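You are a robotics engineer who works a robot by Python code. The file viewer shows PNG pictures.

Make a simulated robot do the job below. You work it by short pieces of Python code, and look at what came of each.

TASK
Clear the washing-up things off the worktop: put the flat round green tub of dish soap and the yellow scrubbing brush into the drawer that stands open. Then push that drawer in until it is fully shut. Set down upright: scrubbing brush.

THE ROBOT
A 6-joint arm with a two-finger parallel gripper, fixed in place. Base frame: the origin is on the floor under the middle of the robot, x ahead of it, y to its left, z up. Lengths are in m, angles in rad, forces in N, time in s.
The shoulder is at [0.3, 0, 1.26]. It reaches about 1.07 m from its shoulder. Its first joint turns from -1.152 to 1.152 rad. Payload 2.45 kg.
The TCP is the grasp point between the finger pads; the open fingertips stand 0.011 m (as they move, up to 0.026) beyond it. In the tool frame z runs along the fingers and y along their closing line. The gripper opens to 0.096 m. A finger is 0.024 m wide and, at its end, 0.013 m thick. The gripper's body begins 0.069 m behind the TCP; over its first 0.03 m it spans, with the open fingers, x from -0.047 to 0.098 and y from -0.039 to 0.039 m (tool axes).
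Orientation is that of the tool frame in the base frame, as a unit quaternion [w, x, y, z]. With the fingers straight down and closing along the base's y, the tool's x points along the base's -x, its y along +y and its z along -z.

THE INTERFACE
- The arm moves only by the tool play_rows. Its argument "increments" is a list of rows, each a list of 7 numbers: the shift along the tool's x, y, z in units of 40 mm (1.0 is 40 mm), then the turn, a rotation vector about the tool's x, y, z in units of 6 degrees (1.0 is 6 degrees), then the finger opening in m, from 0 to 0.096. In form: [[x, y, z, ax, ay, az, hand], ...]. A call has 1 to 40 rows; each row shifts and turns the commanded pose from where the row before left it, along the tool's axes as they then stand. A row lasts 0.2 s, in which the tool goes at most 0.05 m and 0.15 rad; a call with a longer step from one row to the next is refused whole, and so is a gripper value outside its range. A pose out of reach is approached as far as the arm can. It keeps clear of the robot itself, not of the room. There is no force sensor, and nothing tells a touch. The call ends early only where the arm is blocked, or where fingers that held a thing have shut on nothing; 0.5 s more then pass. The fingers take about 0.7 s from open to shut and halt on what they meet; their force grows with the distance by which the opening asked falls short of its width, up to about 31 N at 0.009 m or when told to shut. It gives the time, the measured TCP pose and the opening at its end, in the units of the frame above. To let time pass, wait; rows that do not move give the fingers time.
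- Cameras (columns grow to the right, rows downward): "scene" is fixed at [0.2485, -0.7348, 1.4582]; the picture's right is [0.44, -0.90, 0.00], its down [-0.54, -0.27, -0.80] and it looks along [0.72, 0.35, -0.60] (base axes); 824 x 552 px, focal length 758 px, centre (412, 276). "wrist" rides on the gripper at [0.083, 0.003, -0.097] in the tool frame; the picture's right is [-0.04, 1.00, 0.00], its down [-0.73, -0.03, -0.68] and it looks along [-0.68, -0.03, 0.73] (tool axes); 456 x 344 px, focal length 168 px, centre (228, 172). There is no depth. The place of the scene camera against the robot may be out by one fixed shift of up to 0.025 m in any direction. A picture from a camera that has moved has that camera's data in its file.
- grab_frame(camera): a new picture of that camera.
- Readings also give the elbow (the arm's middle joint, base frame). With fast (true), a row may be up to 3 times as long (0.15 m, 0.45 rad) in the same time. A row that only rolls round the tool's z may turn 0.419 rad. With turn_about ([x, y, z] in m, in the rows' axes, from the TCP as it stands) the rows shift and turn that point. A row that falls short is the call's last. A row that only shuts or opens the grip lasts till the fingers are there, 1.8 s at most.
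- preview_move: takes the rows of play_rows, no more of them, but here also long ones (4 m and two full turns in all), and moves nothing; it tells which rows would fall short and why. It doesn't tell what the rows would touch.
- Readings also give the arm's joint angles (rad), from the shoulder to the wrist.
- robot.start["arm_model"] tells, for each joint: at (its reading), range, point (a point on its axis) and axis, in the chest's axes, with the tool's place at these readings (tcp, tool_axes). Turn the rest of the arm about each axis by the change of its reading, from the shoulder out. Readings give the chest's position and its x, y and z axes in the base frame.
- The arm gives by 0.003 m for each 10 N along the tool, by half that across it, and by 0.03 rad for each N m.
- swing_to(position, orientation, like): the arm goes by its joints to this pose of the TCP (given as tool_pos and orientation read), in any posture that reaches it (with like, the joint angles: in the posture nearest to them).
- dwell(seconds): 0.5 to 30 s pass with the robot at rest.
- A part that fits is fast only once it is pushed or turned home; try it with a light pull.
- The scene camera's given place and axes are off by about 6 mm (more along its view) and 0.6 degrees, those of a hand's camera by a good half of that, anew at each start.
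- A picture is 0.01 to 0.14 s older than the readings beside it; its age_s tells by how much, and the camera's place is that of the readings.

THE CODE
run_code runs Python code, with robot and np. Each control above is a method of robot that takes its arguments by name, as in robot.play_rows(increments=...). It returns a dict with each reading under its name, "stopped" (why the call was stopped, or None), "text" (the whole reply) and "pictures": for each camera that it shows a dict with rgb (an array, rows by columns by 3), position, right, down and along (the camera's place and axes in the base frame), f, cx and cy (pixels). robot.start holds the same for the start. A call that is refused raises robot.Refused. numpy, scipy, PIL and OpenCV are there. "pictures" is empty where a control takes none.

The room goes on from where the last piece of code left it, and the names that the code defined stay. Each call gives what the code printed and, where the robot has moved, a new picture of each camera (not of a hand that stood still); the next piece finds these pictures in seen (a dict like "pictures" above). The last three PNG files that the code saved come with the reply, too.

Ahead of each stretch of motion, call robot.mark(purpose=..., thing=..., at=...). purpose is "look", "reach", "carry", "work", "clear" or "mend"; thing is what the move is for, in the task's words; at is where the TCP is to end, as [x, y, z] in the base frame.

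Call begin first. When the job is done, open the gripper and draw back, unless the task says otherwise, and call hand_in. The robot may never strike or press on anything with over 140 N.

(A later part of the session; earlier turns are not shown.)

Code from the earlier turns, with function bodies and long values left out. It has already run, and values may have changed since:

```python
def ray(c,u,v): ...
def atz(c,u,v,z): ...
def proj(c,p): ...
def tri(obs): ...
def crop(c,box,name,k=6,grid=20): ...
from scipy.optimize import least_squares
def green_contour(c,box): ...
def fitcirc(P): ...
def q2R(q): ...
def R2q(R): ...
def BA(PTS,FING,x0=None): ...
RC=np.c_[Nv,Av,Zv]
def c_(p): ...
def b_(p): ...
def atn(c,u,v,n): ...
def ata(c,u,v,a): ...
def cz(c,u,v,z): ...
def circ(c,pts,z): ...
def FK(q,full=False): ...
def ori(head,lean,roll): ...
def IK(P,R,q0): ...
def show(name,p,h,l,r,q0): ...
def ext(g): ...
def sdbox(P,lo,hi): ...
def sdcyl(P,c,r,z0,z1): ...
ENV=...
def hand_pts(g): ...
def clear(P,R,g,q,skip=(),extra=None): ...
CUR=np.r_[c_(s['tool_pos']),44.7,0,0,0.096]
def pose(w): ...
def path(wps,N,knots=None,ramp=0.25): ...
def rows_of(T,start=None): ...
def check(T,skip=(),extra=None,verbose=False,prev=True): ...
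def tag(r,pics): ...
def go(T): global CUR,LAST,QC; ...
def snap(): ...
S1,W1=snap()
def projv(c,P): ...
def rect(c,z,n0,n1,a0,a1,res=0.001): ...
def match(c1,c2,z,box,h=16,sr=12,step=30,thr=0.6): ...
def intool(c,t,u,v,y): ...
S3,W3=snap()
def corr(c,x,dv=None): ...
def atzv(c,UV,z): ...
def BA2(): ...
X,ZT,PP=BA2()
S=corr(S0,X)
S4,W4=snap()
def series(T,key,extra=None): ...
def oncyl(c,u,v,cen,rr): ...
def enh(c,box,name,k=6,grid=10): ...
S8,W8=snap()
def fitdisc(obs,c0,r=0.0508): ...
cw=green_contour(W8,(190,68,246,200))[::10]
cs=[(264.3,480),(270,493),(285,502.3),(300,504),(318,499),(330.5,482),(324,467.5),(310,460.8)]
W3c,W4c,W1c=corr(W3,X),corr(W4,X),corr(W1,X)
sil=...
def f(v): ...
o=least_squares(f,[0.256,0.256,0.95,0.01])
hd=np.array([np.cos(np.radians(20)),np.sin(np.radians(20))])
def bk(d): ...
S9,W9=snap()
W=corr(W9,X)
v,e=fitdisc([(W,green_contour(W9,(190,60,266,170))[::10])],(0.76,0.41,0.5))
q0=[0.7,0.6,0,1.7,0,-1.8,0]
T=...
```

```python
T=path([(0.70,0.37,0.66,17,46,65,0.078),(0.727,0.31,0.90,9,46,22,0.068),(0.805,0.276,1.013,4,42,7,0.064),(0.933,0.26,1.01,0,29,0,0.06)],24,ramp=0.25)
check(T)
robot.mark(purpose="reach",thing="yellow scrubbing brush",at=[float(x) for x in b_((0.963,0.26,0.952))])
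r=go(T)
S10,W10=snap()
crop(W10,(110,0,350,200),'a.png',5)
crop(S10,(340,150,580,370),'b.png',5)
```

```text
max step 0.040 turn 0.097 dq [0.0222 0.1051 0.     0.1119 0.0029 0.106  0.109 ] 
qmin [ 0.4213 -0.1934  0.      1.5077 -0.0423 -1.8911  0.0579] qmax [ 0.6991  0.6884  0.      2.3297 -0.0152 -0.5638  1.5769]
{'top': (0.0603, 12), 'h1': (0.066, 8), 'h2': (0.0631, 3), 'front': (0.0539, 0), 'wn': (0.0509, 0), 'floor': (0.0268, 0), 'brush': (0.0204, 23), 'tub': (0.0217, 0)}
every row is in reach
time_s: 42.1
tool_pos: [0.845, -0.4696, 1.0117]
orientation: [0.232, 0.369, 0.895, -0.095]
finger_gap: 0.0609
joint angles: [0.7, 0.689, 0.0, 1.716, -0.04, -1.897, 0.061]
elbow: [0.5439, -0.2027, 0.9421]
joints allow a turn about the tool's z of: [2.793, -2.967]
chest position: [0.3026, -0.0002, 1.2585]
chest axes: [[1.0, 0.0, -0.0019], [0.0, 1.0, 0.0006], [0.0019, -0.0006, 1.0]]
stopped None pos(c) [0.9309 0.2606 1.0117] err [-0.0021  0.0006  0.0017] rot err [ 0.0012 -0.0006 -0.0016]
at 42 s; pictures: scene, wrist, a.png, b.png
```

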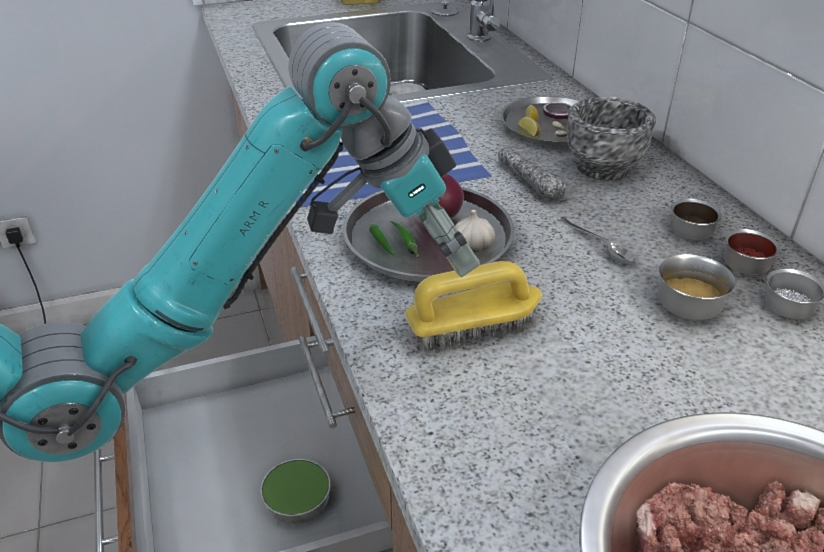

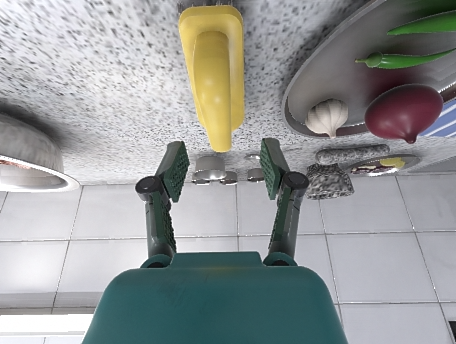

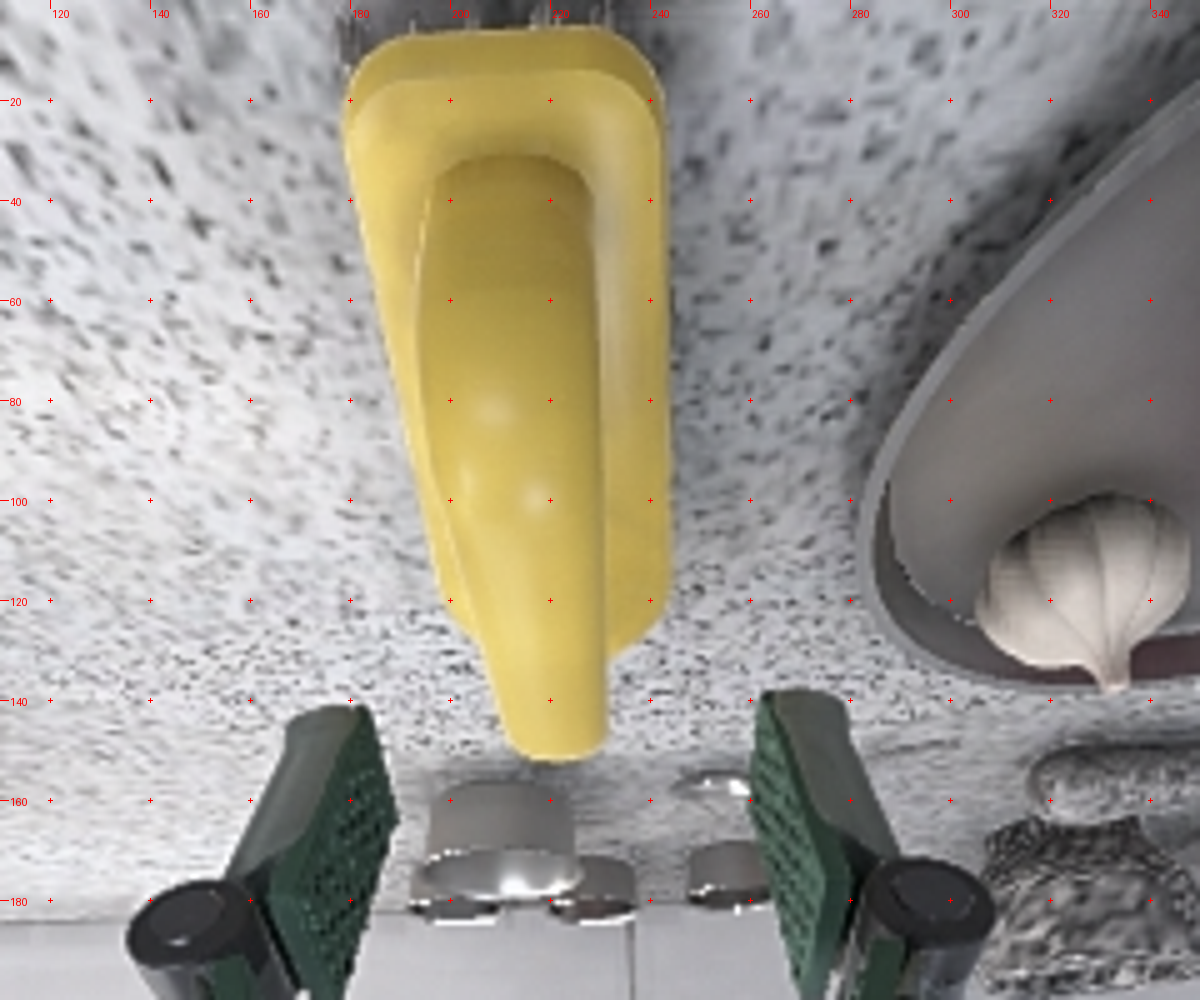

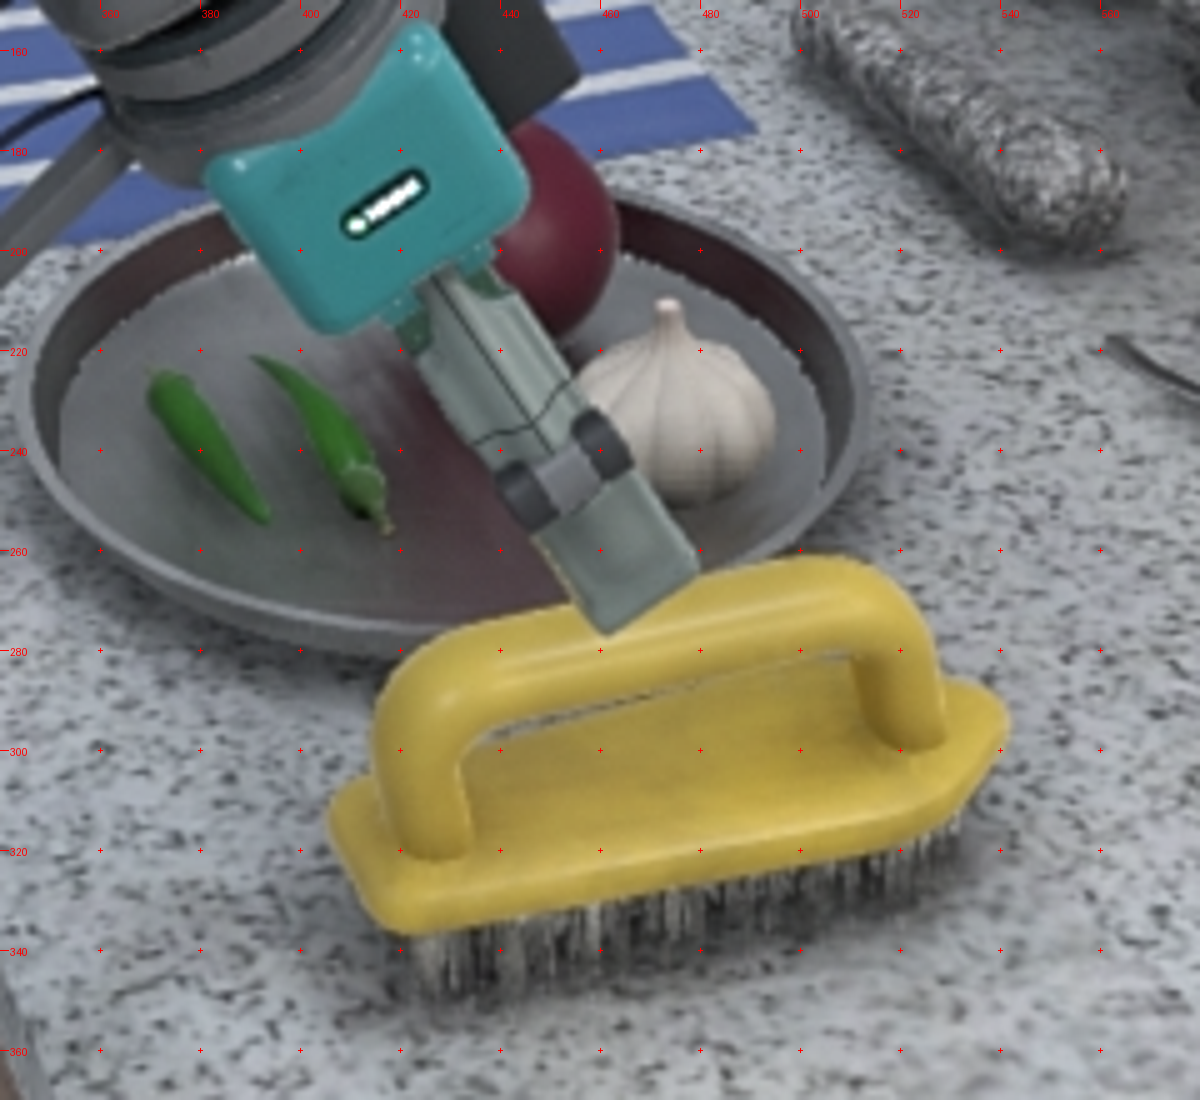

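```python
W=corr(W10,X)
sil=[(S,445,272.3),(S,470,267),(S,495,262),(S,445,293),(S,470,287.5),(S,495,282),(W,201,110),(W,206,128),(W,210.5,144),(W,230.8,110),(W,231.2,128),(W,231.5,144),0,0]
o=least_squares(f,[0.256,0.256,0.95,0.01]);print(o.x,o.fun)
am=o.x[:2].mean()
print([ata(S,u,v,am) for u,v in[(426.5,316.5),(521,294),(411,319),(542,293)]])
```

```text
[0.2549 0.2546 0.9549 0.0119] [-0.8167 -0.7957 -1.1038 -0.6499 -0.6773 -0.7052  0.7408  0.7592  0.7192
  0.9166  0.8698  0.7431]
[array([0.9067, 0.2548, 0.9125]), array([1.0243, 0.2548, 0.9138]), array([0.8882, 0.2548, 0.914 ]), array([1.0523, 0.2548, 0.9079])]
at 42 s; pictures: none, as the robot has not moved
```

```python
T=path([(0.964,0.2545,0.957,0,28,0,0.05)],7,ramp=0.45)
T=np.r_[T,[np.r_[T[-1][:6],0.032]],[np.r_[T[-1][:6],0.013]],[np.r_[T[-1][:6],0.013]]]
check(T,skip=('brush',),prev=False)
robot.mark(purpose="reach",thing="yellow scrubbing brush",at=[float(x) for x in b_(T[-1][:3])])
r=go(T)
S11,W11=snap()
crop(W11,(110,0,350,260),'a.png',4)
crop(S11,(340,170,580,370),'b.png',5)
```

```text
max step 0.013 turn 0.004 dq [0.0027 0.0025 0.     0.0305 0.0018 0.0286 0.0032] 
qmin [ 0.6998  0.6802  0.      1.5608 -0.0409 -1.8823  0.0543] qmax [ 0.7119  0.6875  0.      1.699  -0.0326 -1.7532  0.0578]
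{'top': (0.0484, 8), 'plate': (0.0498, 6)}
time_s: 45.5
tool_pos: [0.8644, -0.4962, 0.9569]
orientation: [0.224, 0.37, 0.897, -0.091]
finger_gap: 0.025
joint angles: [0.714, 0.679, 0.0, 1.567, -0.03, -1.758, 0.058]
elbow: [0.5353, -0.2054, 0.9407]
joints allow a turn about the tool's z of: [2.967, -2.967]
chest position: [0.3027, -0.0003, 1.2585]
chest axes: [[1.0, 0.0, -0.0019], [0.0, 1.0, 0.0006], [0.0019, -0.0006, 1.0]]
stopped None pos(c) [0.9634 0.2553 0.9569] err [-0.0006  0.0008 -0.0001] rot err [ 0.0025  0.0003 -0.0017]
at 46 s; pictures: scene, wrist, a.png, b.png
```

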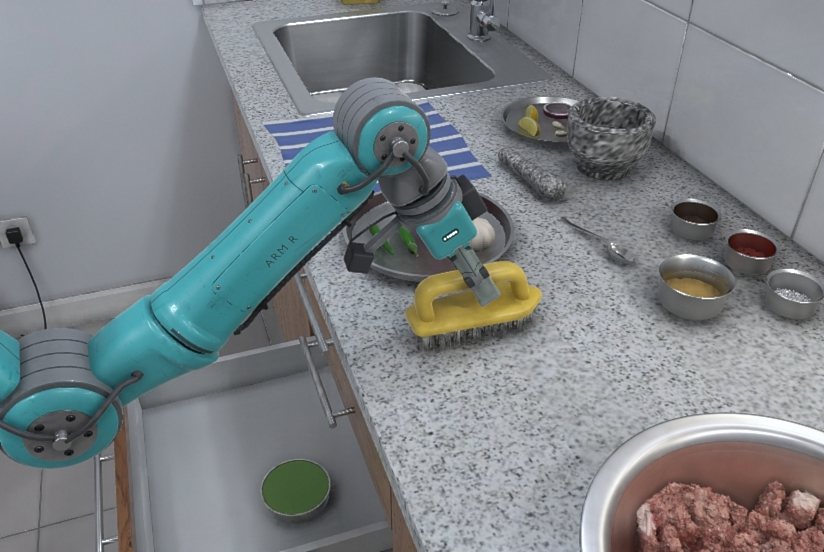

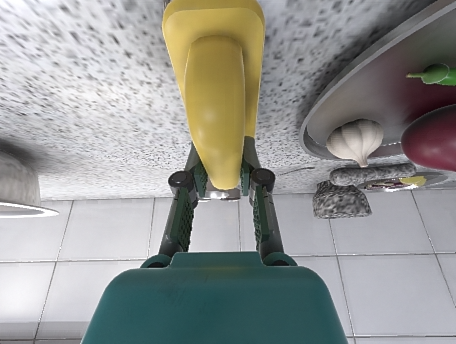

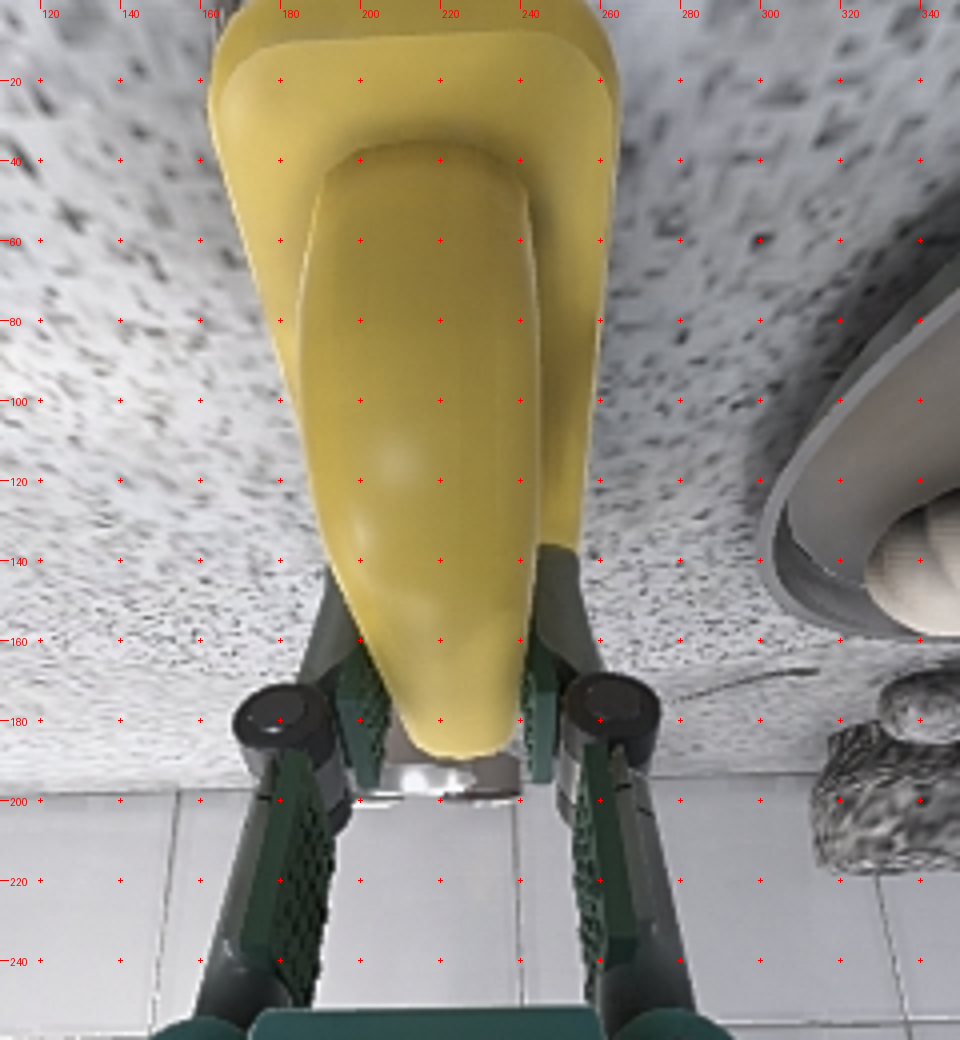

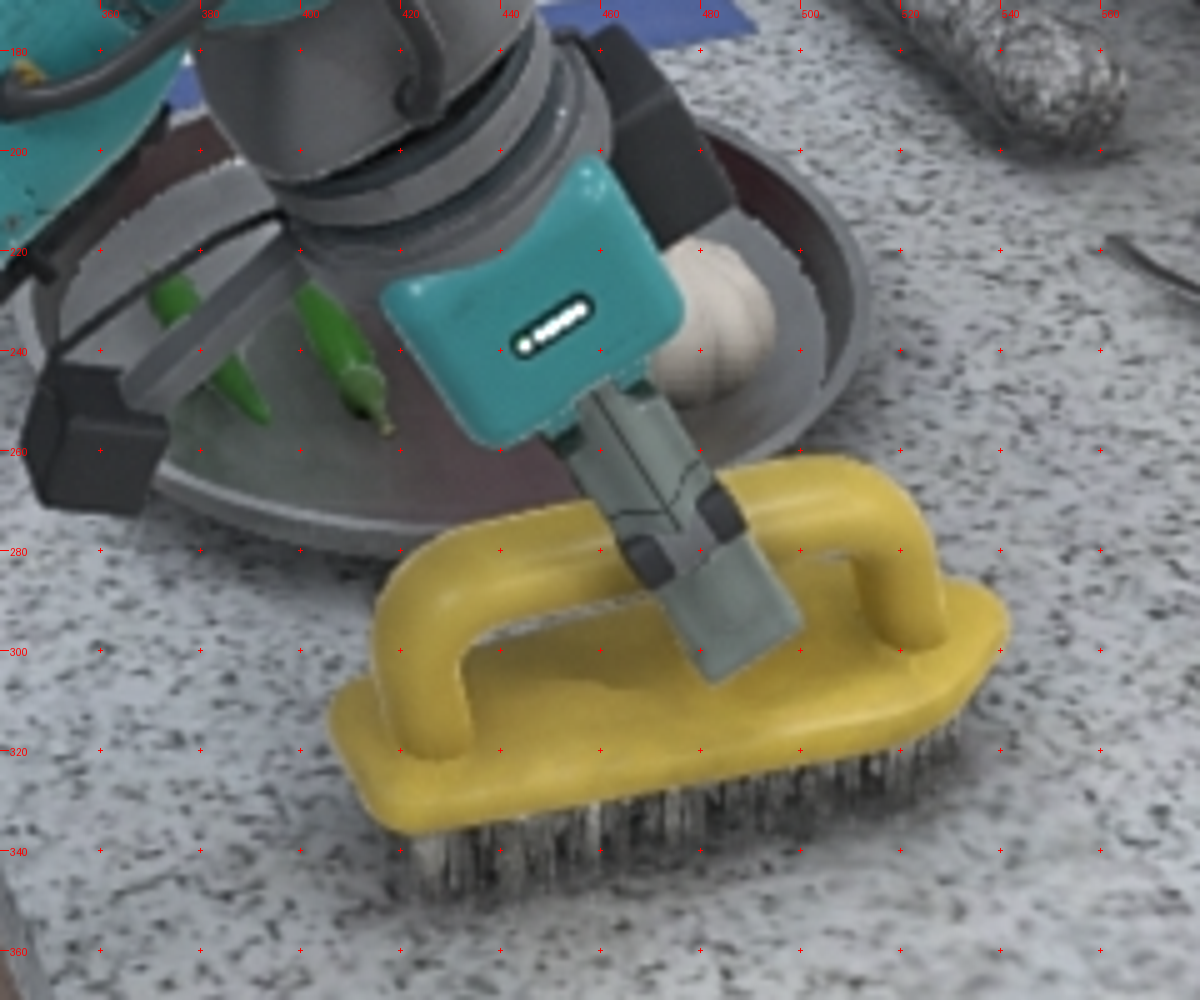

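```python
P,R=pose(CUR)
B=[(n,a,z) for n in np.linspace(0.884,1.03,7) for a in(0.226,0.285) for z in(0.88,0.897,0.913)]+[(1.053,0.255,z) for z in(0.88,0.9,0.913)]+[(n,0.255,z) for n in(0.895,1.035) for z in(0.93,0.95,0.966)]
BR=np.c_[(np.array(B)@RC.T-P)@R,np.zeros(len(B))]
g=0.013
T=path([(0.955,0.255,0.987,0,29,0,g),(0.80,0.315,0.992,8,37,0,g),(0.705,0.41,0.955,19,37,0,g),(0.685,0.51,0.79,27,29,0,g),(0.692,0.558,0.64,28,28,0,g),(0.70,0.565,0.562,28,28,0,g)],31,knots=[0,1.3,5,8,12,15.2,17.2],ramp=0.2)
check(T,skip=('brush',),extra=BR)
for k in('top','plate','h1','h2'):print(k,series(T,k,BR))
```

```text
max step 0.036 turn 0.047 dq [0.0539 0.0668 0.     0.1162 0.0063 0.0764 0.0175] 
qmin [ 0.1174  0.0987  0.      1.3516 -0.0943 -1.9321  0.0276] qmax [ 0.7119  0.6966  0.      2.3153 -0.0306 -1.0213  0.2013]
{'top': (0.0023, 0), 'cab': (0.0323, 0), 'h1': (0.0379, 18), 'h2': (0.0413, 23), 'front': (0.0602, 30), 'wf': (0.0628, 30), 'wfar': (0.0631, 30), 'floor': (0.023, 30), 'plate': (0.0279, 7)}
every row is in reach
top [0.0023 0.0095 0.02   0.0283 0.0289 0.0282 0.0267 0.0282 0.0311 0.035
 0.0362 0.0334 0.0276 0.0206 0.0161 0.0218 0.031  0.0397 0.0609 0.0683
 0.0853 0.1011 0.1085 0.1201 0.131  0.1429 0.1562 0.1615 0.1647 0.1671
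 0.1679]
plate [0.049  0.049  0.0489 0.049  0.0471 0.0405 0.0314 0.0279 0.0305 0.0365
 0.0393 0.0422 0.0513 0.063  0.0706 0.0803 0.0928 0.1103 0.1287 0.1445
 0.1598 0.1658 0.1772 0.1892 0.2001 0.2123 0.2247 0.2294 0.2332 0.2357
 0.2366]
h1 [0.1402 0.1451 0.1524 0.1577 0.1558 0.151  0.145  0.1396 0.1359 0.1343
 0.132  0.129  0.1219 0.1122 0.101  0.083  0.0588 0.0382 0.0379 0.0424
 0.0545 0.0606 0.0723 0.0931 0.0961 0.1065 0.1139 0.1202 0.1251 0.1288
 0.1301]
h2 [0.2579 0.2644 0.2739 0.281  0.2803 0.2773 0.2733 0.2697 0.2694 0.2705
 0.2699 0.267  0.2599 0.2503 0.2389 0.2197 0.1935 0.1635 0.1315 0.1013
 0.0753 0.053  0.042  0.0413 0.0453 0.054  0.0551 0.0625 0.0708 0.0767
 0.0787]
at 46 s; pictures: scene, wrist
```

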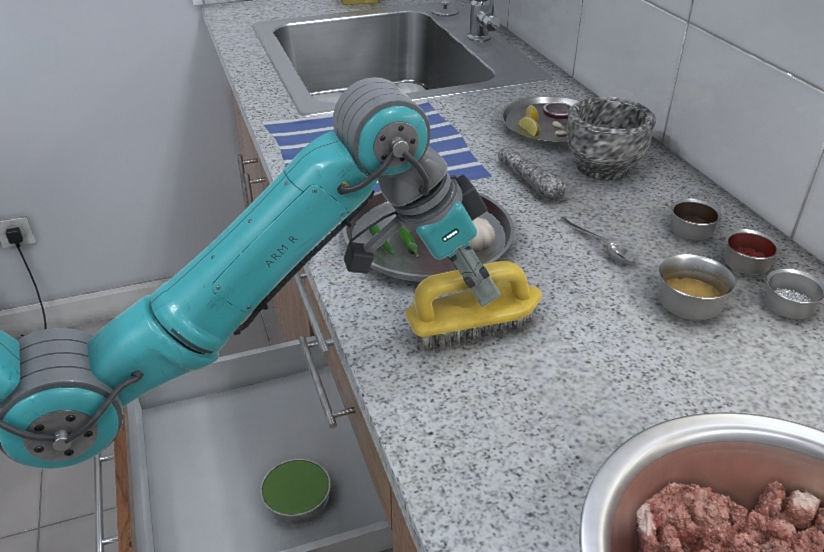

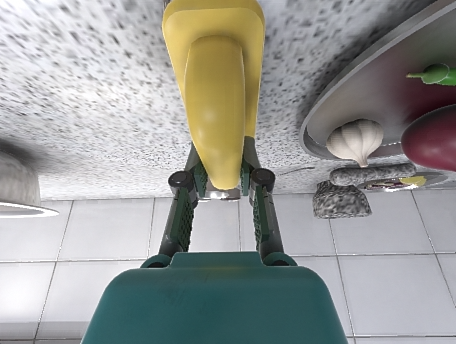

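```python
T=path([(0.955,0.255,0.987,0,29,0,g),(0.795,0.315,0.995,8,38,0,g),(0.695,0.41,0.96,19,38.5,0,g),(0.683,0.51,0.79,27,29,0,g),(0.692,0.558,0.64,28,28,0,g),(0.70,0.565,0.558,28,28,0,g)],31,knots=[0,1.3,5,8,12,15.2,17.2],ramp=0.2)
check(T,skip=('brush',),extra=BR,prev=False)
pv=robot.preview_move(increments=rows_of(T))['text'];print(pv)
assert 'every row' in pv
robot.mark(purpose="carry",thing="yellow scrubbing brush",at=[float(x) for x in b_((0.70,0.565,0.54))])
r=go(T)
S12,W12=snap()
crop(W12,(110,0,350,260),'a.png',4)
crop(S12,(110,320,370,530),'b.png',5)
```

```text
max step 0.037 turn 0.047 dq [0.0568 0.0694 0.     0.1211 0.0073 0.0761 0.0173] 
qmin [ 0.1176  0.0962  0.      1.3391 -0.095  -1.924   0.029 ] qmax [ 0.7119  0.6963  0.      2.3541 -0.0325 -1.0107  0.2025]
{'top': (0.0023, 0), 'cab': (0.0323, 0), 'h1': (0.0403, 18), 'h2': (0.042, 23), 'front': (0.0598, 29), 'wf': (0.0602, 30), 'wfar': (0.0631, 30), 'floor': (0.019, 30), 'plate': (0.0308, 7)}
every row is in reach
time_s: 52.0
tool_pos: [0.8943, -0.0891, 0.5599]
orientation: [0.238, 0.143, 0.96, -0.034]
finger_gap: 0.025
joint angles: [0.122, 0.145, 0.0, 1.354, -0.091, -1.019, 0.202]
elbow: [0.4048, -0.0109, 0.8257]
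joints allow a turn about the tool's z of: [2.793, -3.142]
chest position: [0.3026, -0.0001, 1.2595]
chest axes: [[1.0, 0.0, -0.0018], [0.0, 1.0, 0.0], [0.0018, 0.0, 1.0]]
stopped None pos(c) [0.6983 0.5657 0.5599] err [-0.0017  0.0007  0.0019] rot err [ 0.001   0.004  -0.0036]
at 52 s; pictures: scene, wrist, a.png, b.png
```

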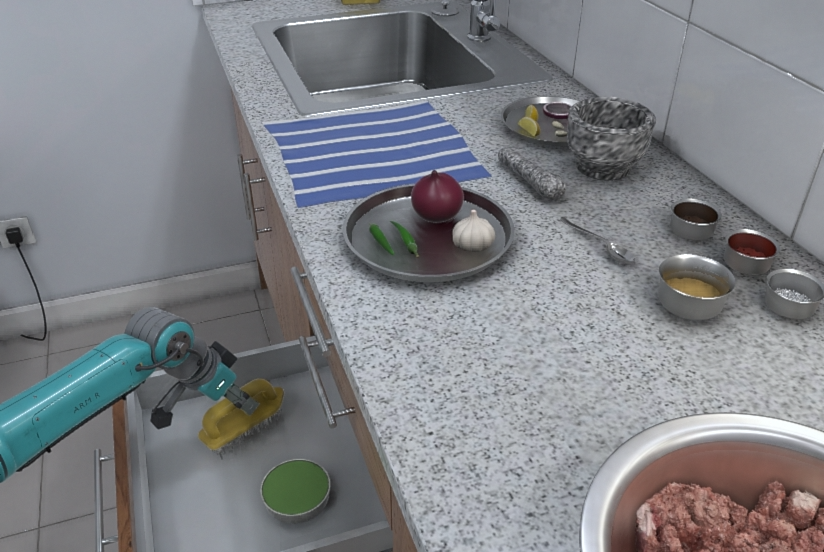

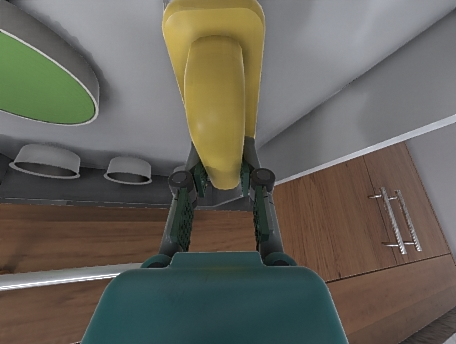

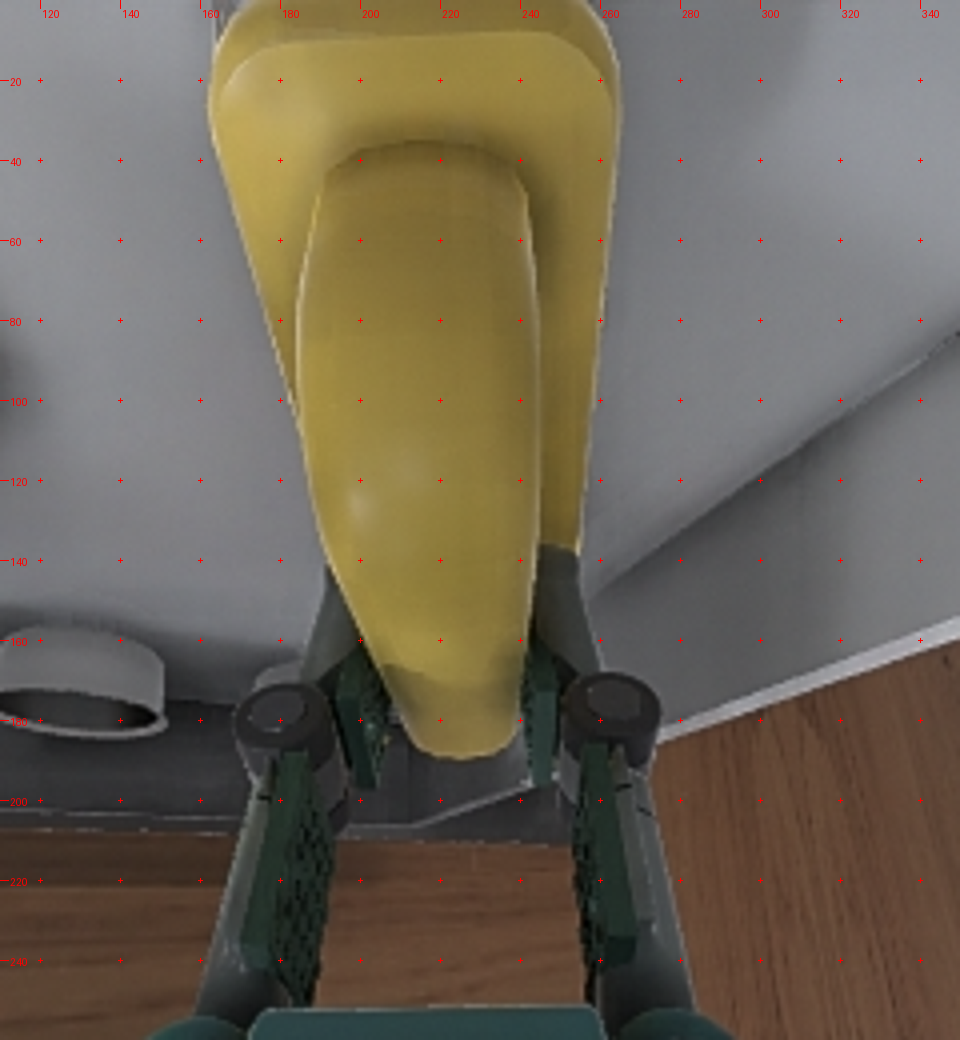

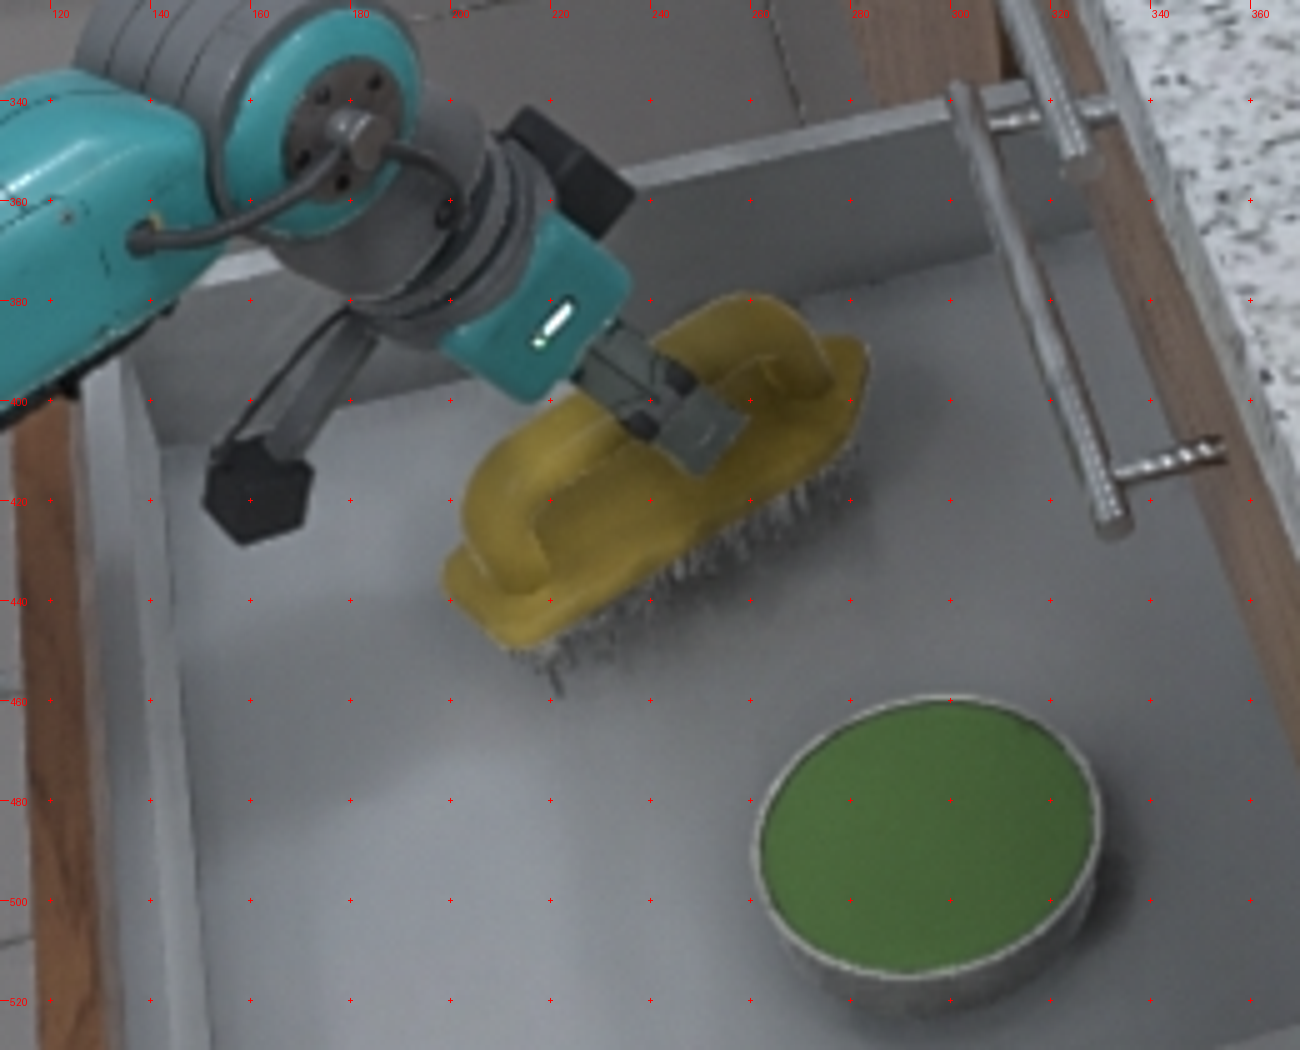

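```python
T=path([(0.70,0.565,0.5398,28,28,0,g)],4,ramp=0.5)
T=np.r_[T,[T[-1]]]
robot.mark(purpose="carry",thing="yellow scrubbing brush",at=[float(x) for x in b_(T[-1][:3])])
T=np.r_[T,[np.r_[T[-1][:6],0.032]],[np.r_[T[-1][:6],0.058]]]
r=go(T)
S13,W13=snap()
crop(W13,(110,0,350,260),'a.png',4)
crop(S13,(110,320,370,530),'b.png',5)
```

```text
time_s: 54.7
tool_pos: [0.8939, -0.0894, 0.5398]
orientation: [0.239, 0.142, 0.96, -0.034]
finger_gap: 0.0584
joint angles: [0.12, 0.157, 0.0, 1.293, -0.096, -0.97, 0.209]
elbow: [0.4094, -0.0161, 0.8292]
joints allow a turn about the tool's z of: [2.793, -3.142]
chest position: [0.3026, -0.0001, 1.2595]
chest axes: [[1.0, 0.0, -0.0018], [0.0, 1.0, 0.0], [0.0018, 0.0, 1.0]]
stopped None pos(c) [0.6983 0.5652 0.5398] err [-0.0017  0.0002  0.    ] rot err [ 0.0018  0.0022 -0.0016]
at 55 s; pictures: scene, wrist, a.png, b.png
```

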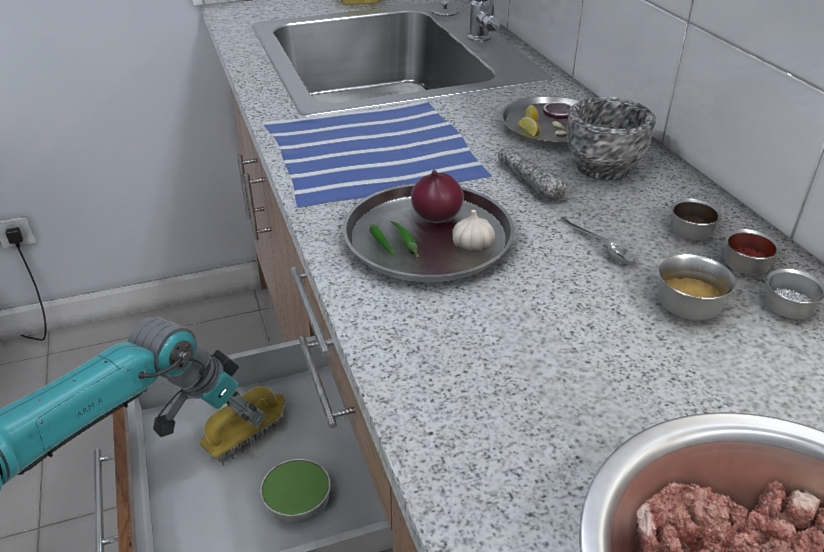

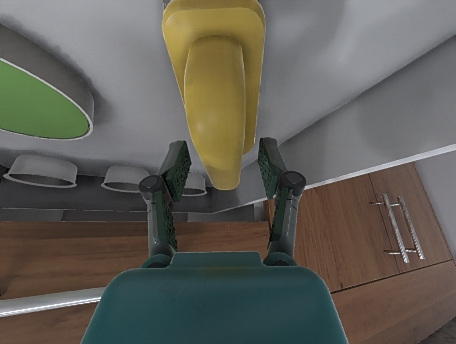

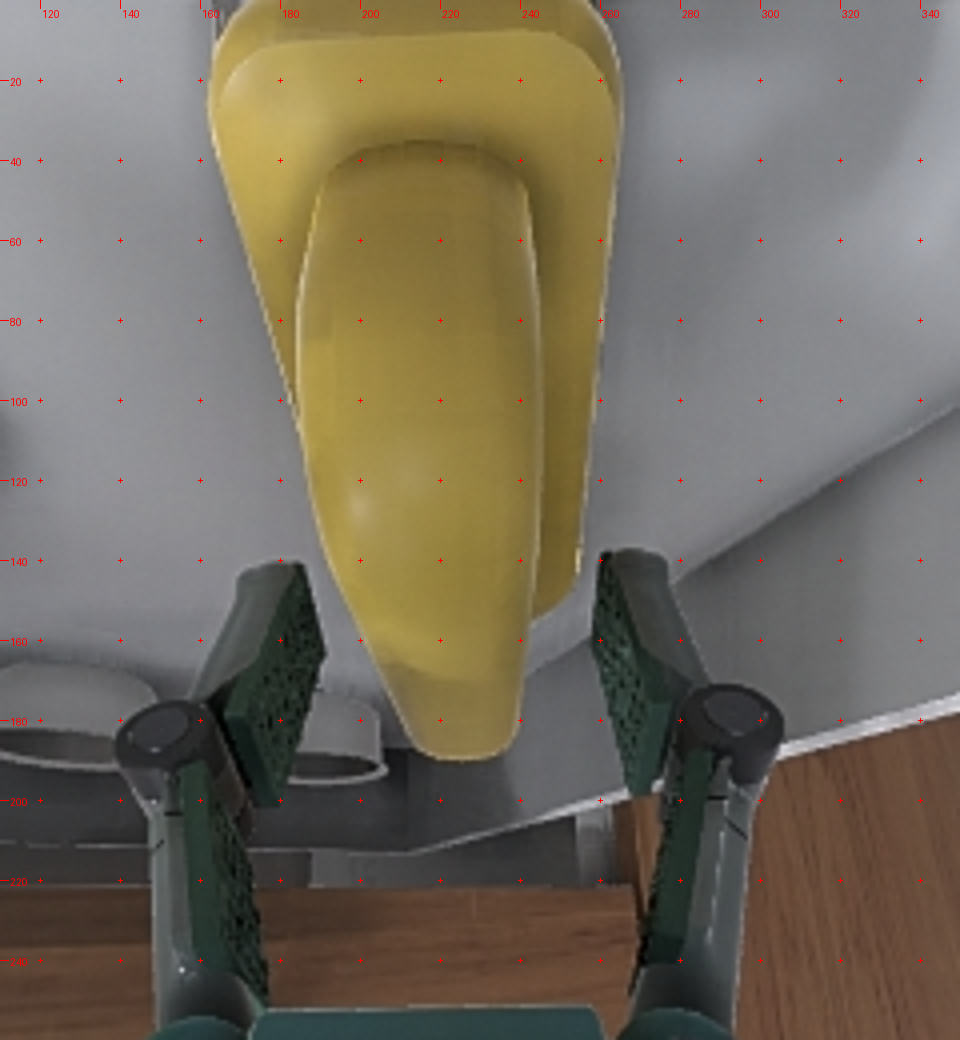

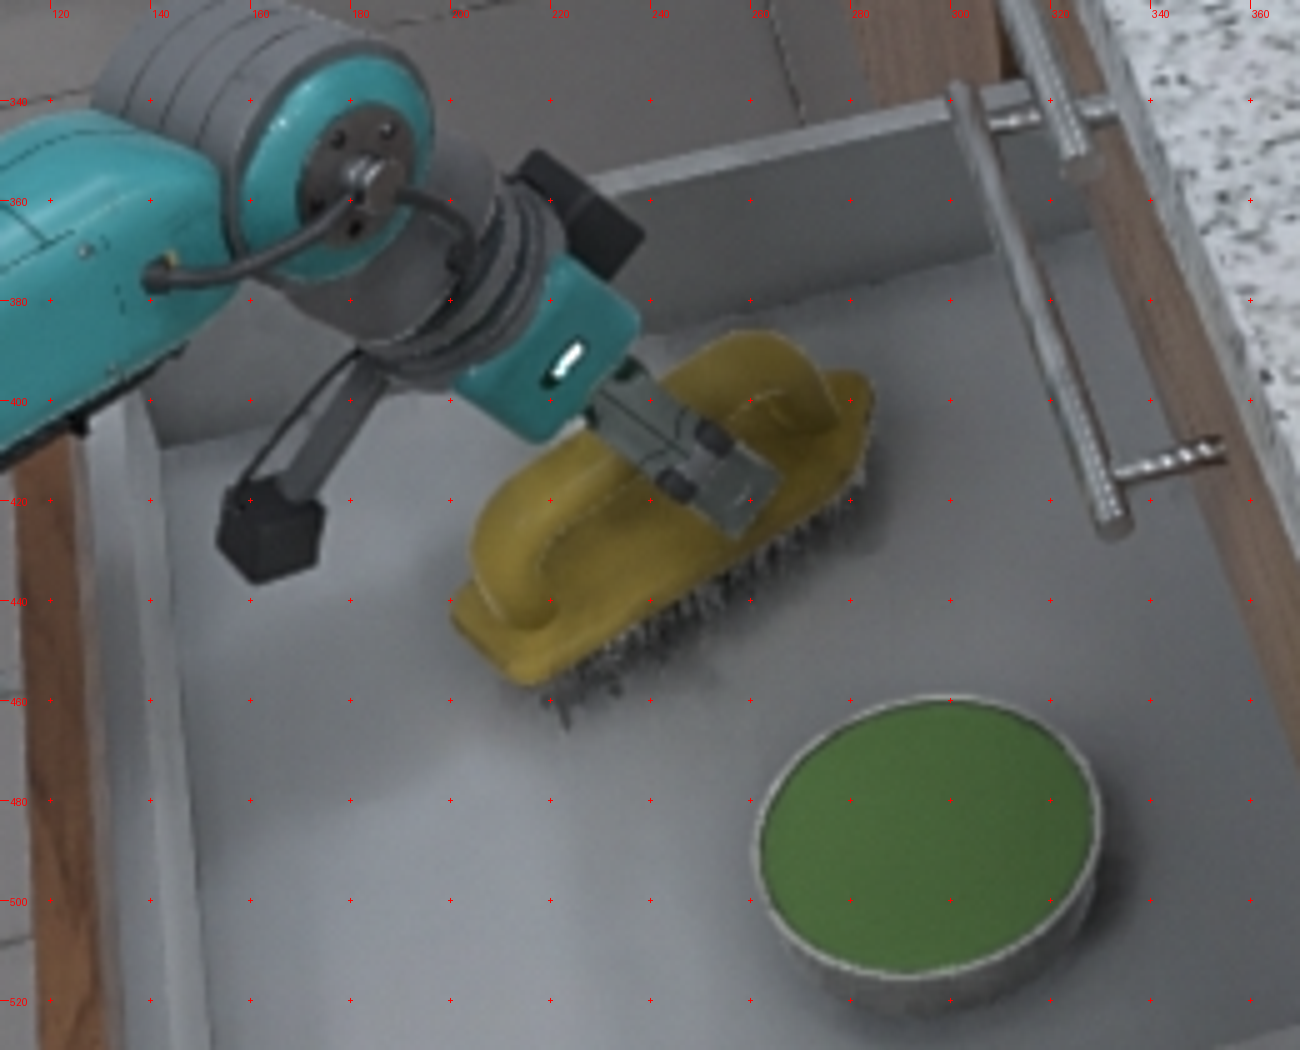

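```python
W=corr(W13,X)
print('opening top',[atn(W,u,v,0.85) for u,v in[(115,221),(200,221.2),(266,221)]])
ENV['brush']=('b',(0.615,0.50,0.464),(0.79,0.63,0.55))
def tcp_for(nc,a,zc,l):
    l_=np.radians(l);return (nc-(0.026*np.sin(l_)+0.012*np.cos(l_)),a,zc+0.026*np.cos(l_)-0.012*np.sin(l_),0,l,0,0.0)
for l0,a0 in((58,0.45),(45,0.45),(35,0.45)):
    wp=[(0.685,0.557,0.605,28,28,0,0.058),(0.57,0.51,0.635,17,(28*2+l0)/3,0,0.035),(0.455,0.46,0.615,4,(28+4*l0)/5,0,0.01),tcp_for(0.482,a0,0.537,l0),tcp_for(0.85,a0,0.537,58)]
    T=path(wp,36);print(l0,a0);check(T,skip=('front','wf','wn','floor','h3','brush','tub'))
```

```text
opening top [array([0.85  , 0.4838, 0.5682]), array([0.85  , 0.5939, 0.568 ]), array([0.85  , 0.7195, 0.5672])]
58 0.45
max step 0.035 turn 0.074 dq [0.1146 0.0749 0.     0.126  0.1312 0.0657 0.1957] 
qmin [-0.5793 -0.4115  0.      1.0325 -1.1045 -1.2376  0.1953] qmax [ 0.2606  0.1921  0.      1.9261 -0.0914 -0.5109  1.759 ]
{'cab': (0.0281, 35), 'h2': (0.0256, 35)}
every row is in reach
45 0.45
max step 0.035 turn 0.058 dq [0.0937 0.0669 0.     0.1027 0.0877 0.0601 0.1607] 
qmin [-0.4578 -0.4018  0.      1.0325 -1.0374 -1.2568  0.1954] qmax [ 0.2606  0.1921  0.      1.9627 -0.0914 -0.5109  1.5153]
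{'cab': (0.0281, 35), 'h2': (0.0256, 35)}
every row is in reach
35 0.45
max step 0.034 turn 0.052 dq [0.0765 0.0609 0.     0.091  0.0592 0.0602 0.1337] 
qmin [-0.3413 -0.3808  0.      1.0325 -1.0374 -1.3094  0.1954] qmax [ 0.2606  0.1921  0.      1.9854 -0.0914 -0.5109  1.2832]
{'cab': (0.0281, 35), 'h2': (0.0256, 35)}
every row is in reach
at 55 s; pictures: scene, wrist
```

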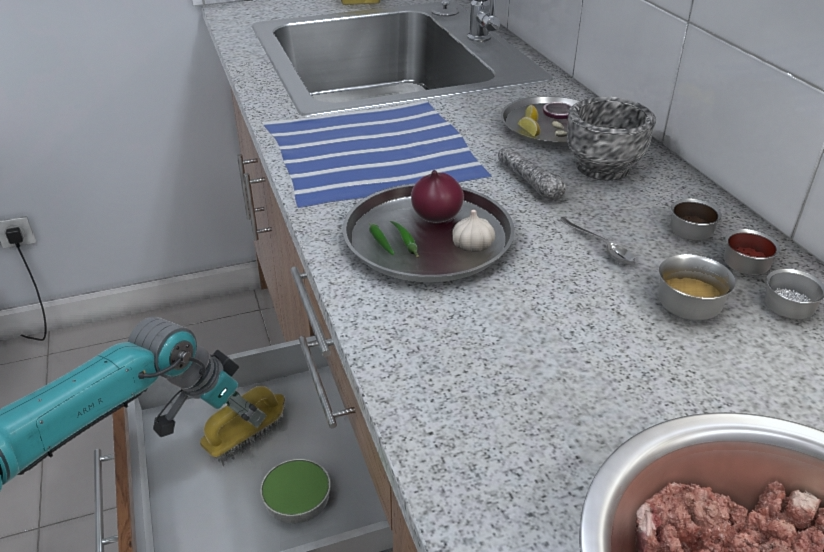

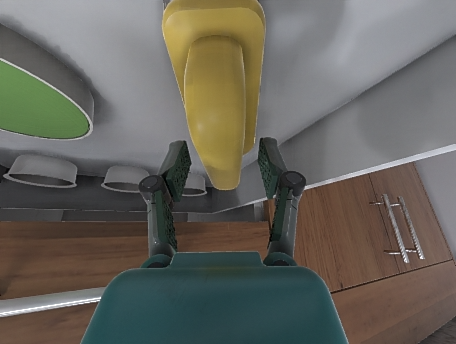

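```python
wp=[(0.688,0.559,0.60,28,28,0,0.058),(0.58,0.51,0.632,17,32,0,0.035),(0.462,0.45,0.618,4,39,0,0.0),tcp_for(0.484,0.44,0.538,42)]
T=path(wp,19,knots=[0,2,4.6,7.4,9.8],ramp=0.25)
check(T,skip=('brush',))
print(series(T,'front'),series(T,'brush'))
assert series(T,'front').min()>0.013
robot.mark(purpose="reach",thing="open drawer",at=[float(x) for x in b_(T[-1][:3])])
r=go(T)
S14,W14=snap()
crop(W14,(0,0,456,344),'a.png',3)
crop(S14,(0,320,360,552),'b.png',4)
```

```text
max step 0.038 turn 0.066 dq [0.0919 0.0791 0.     0.1001 0.0889 0.0471 0.1665] 
qmin [-0.3992 -0.4129  0.      1.2933 -0.7395 -1.2485  0.1966] qmax [ 0.1196  0.1592  0.      1.9775 -0.092  -0.9721  1.4112]
{'front': (0.0185, 15), 'wf': (0.0362, 18), 'floor': (0.0568, 0), 'h3': (0.0159, 18)}
every row is in reach
[0.0535 0.0591 0.0594 0.0627 0.0665 0.0645 0.0651 0.0695 0.0639 0.0435
 0.0327 0.0308 0.0381 0.0358 0.0264 0.0185 0.0189 0.019  0.019 ] [-0.0312 -0.0202 -0.0043  0.0127  0.0263  0.0369  0.0459  0.0521  0.0606
  0.0773  0.1003  0.1246  0.1415  0.1439  0.1419  0.1398  0.139   0.1392
  0.1392]
time_s: 59.0
tool_pos: [0.6354, -0.0104, 0.5499]
orientation: [0.33, 0.354, 0.865, -0.137]
finger_gap: 0.0
joint angles: [-0.389, -0.391, 0.0, 1.768, -0.735, -1.162, 1.396]
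elbow: [0.1777, -0.0498, 0.8348]
joints allow a turn about the tool's z of: [1.571, -4.363]
chest position: [0.3022, -0.0, 1.2596]
chest axes: [[1.0, 0.0, -0.0015], [0.0, 1.0, -0.0001], [0.0015, 0.0001, 1.0]]
stopped None pos(c) [0.459  0.4395 0.5499] err [ 0.0013 -0.0005  0.0006] rot err [-0.0034  0.0027  0.002 ]
at 59 s; pictures: scene, wrist, a.png, b.png
```

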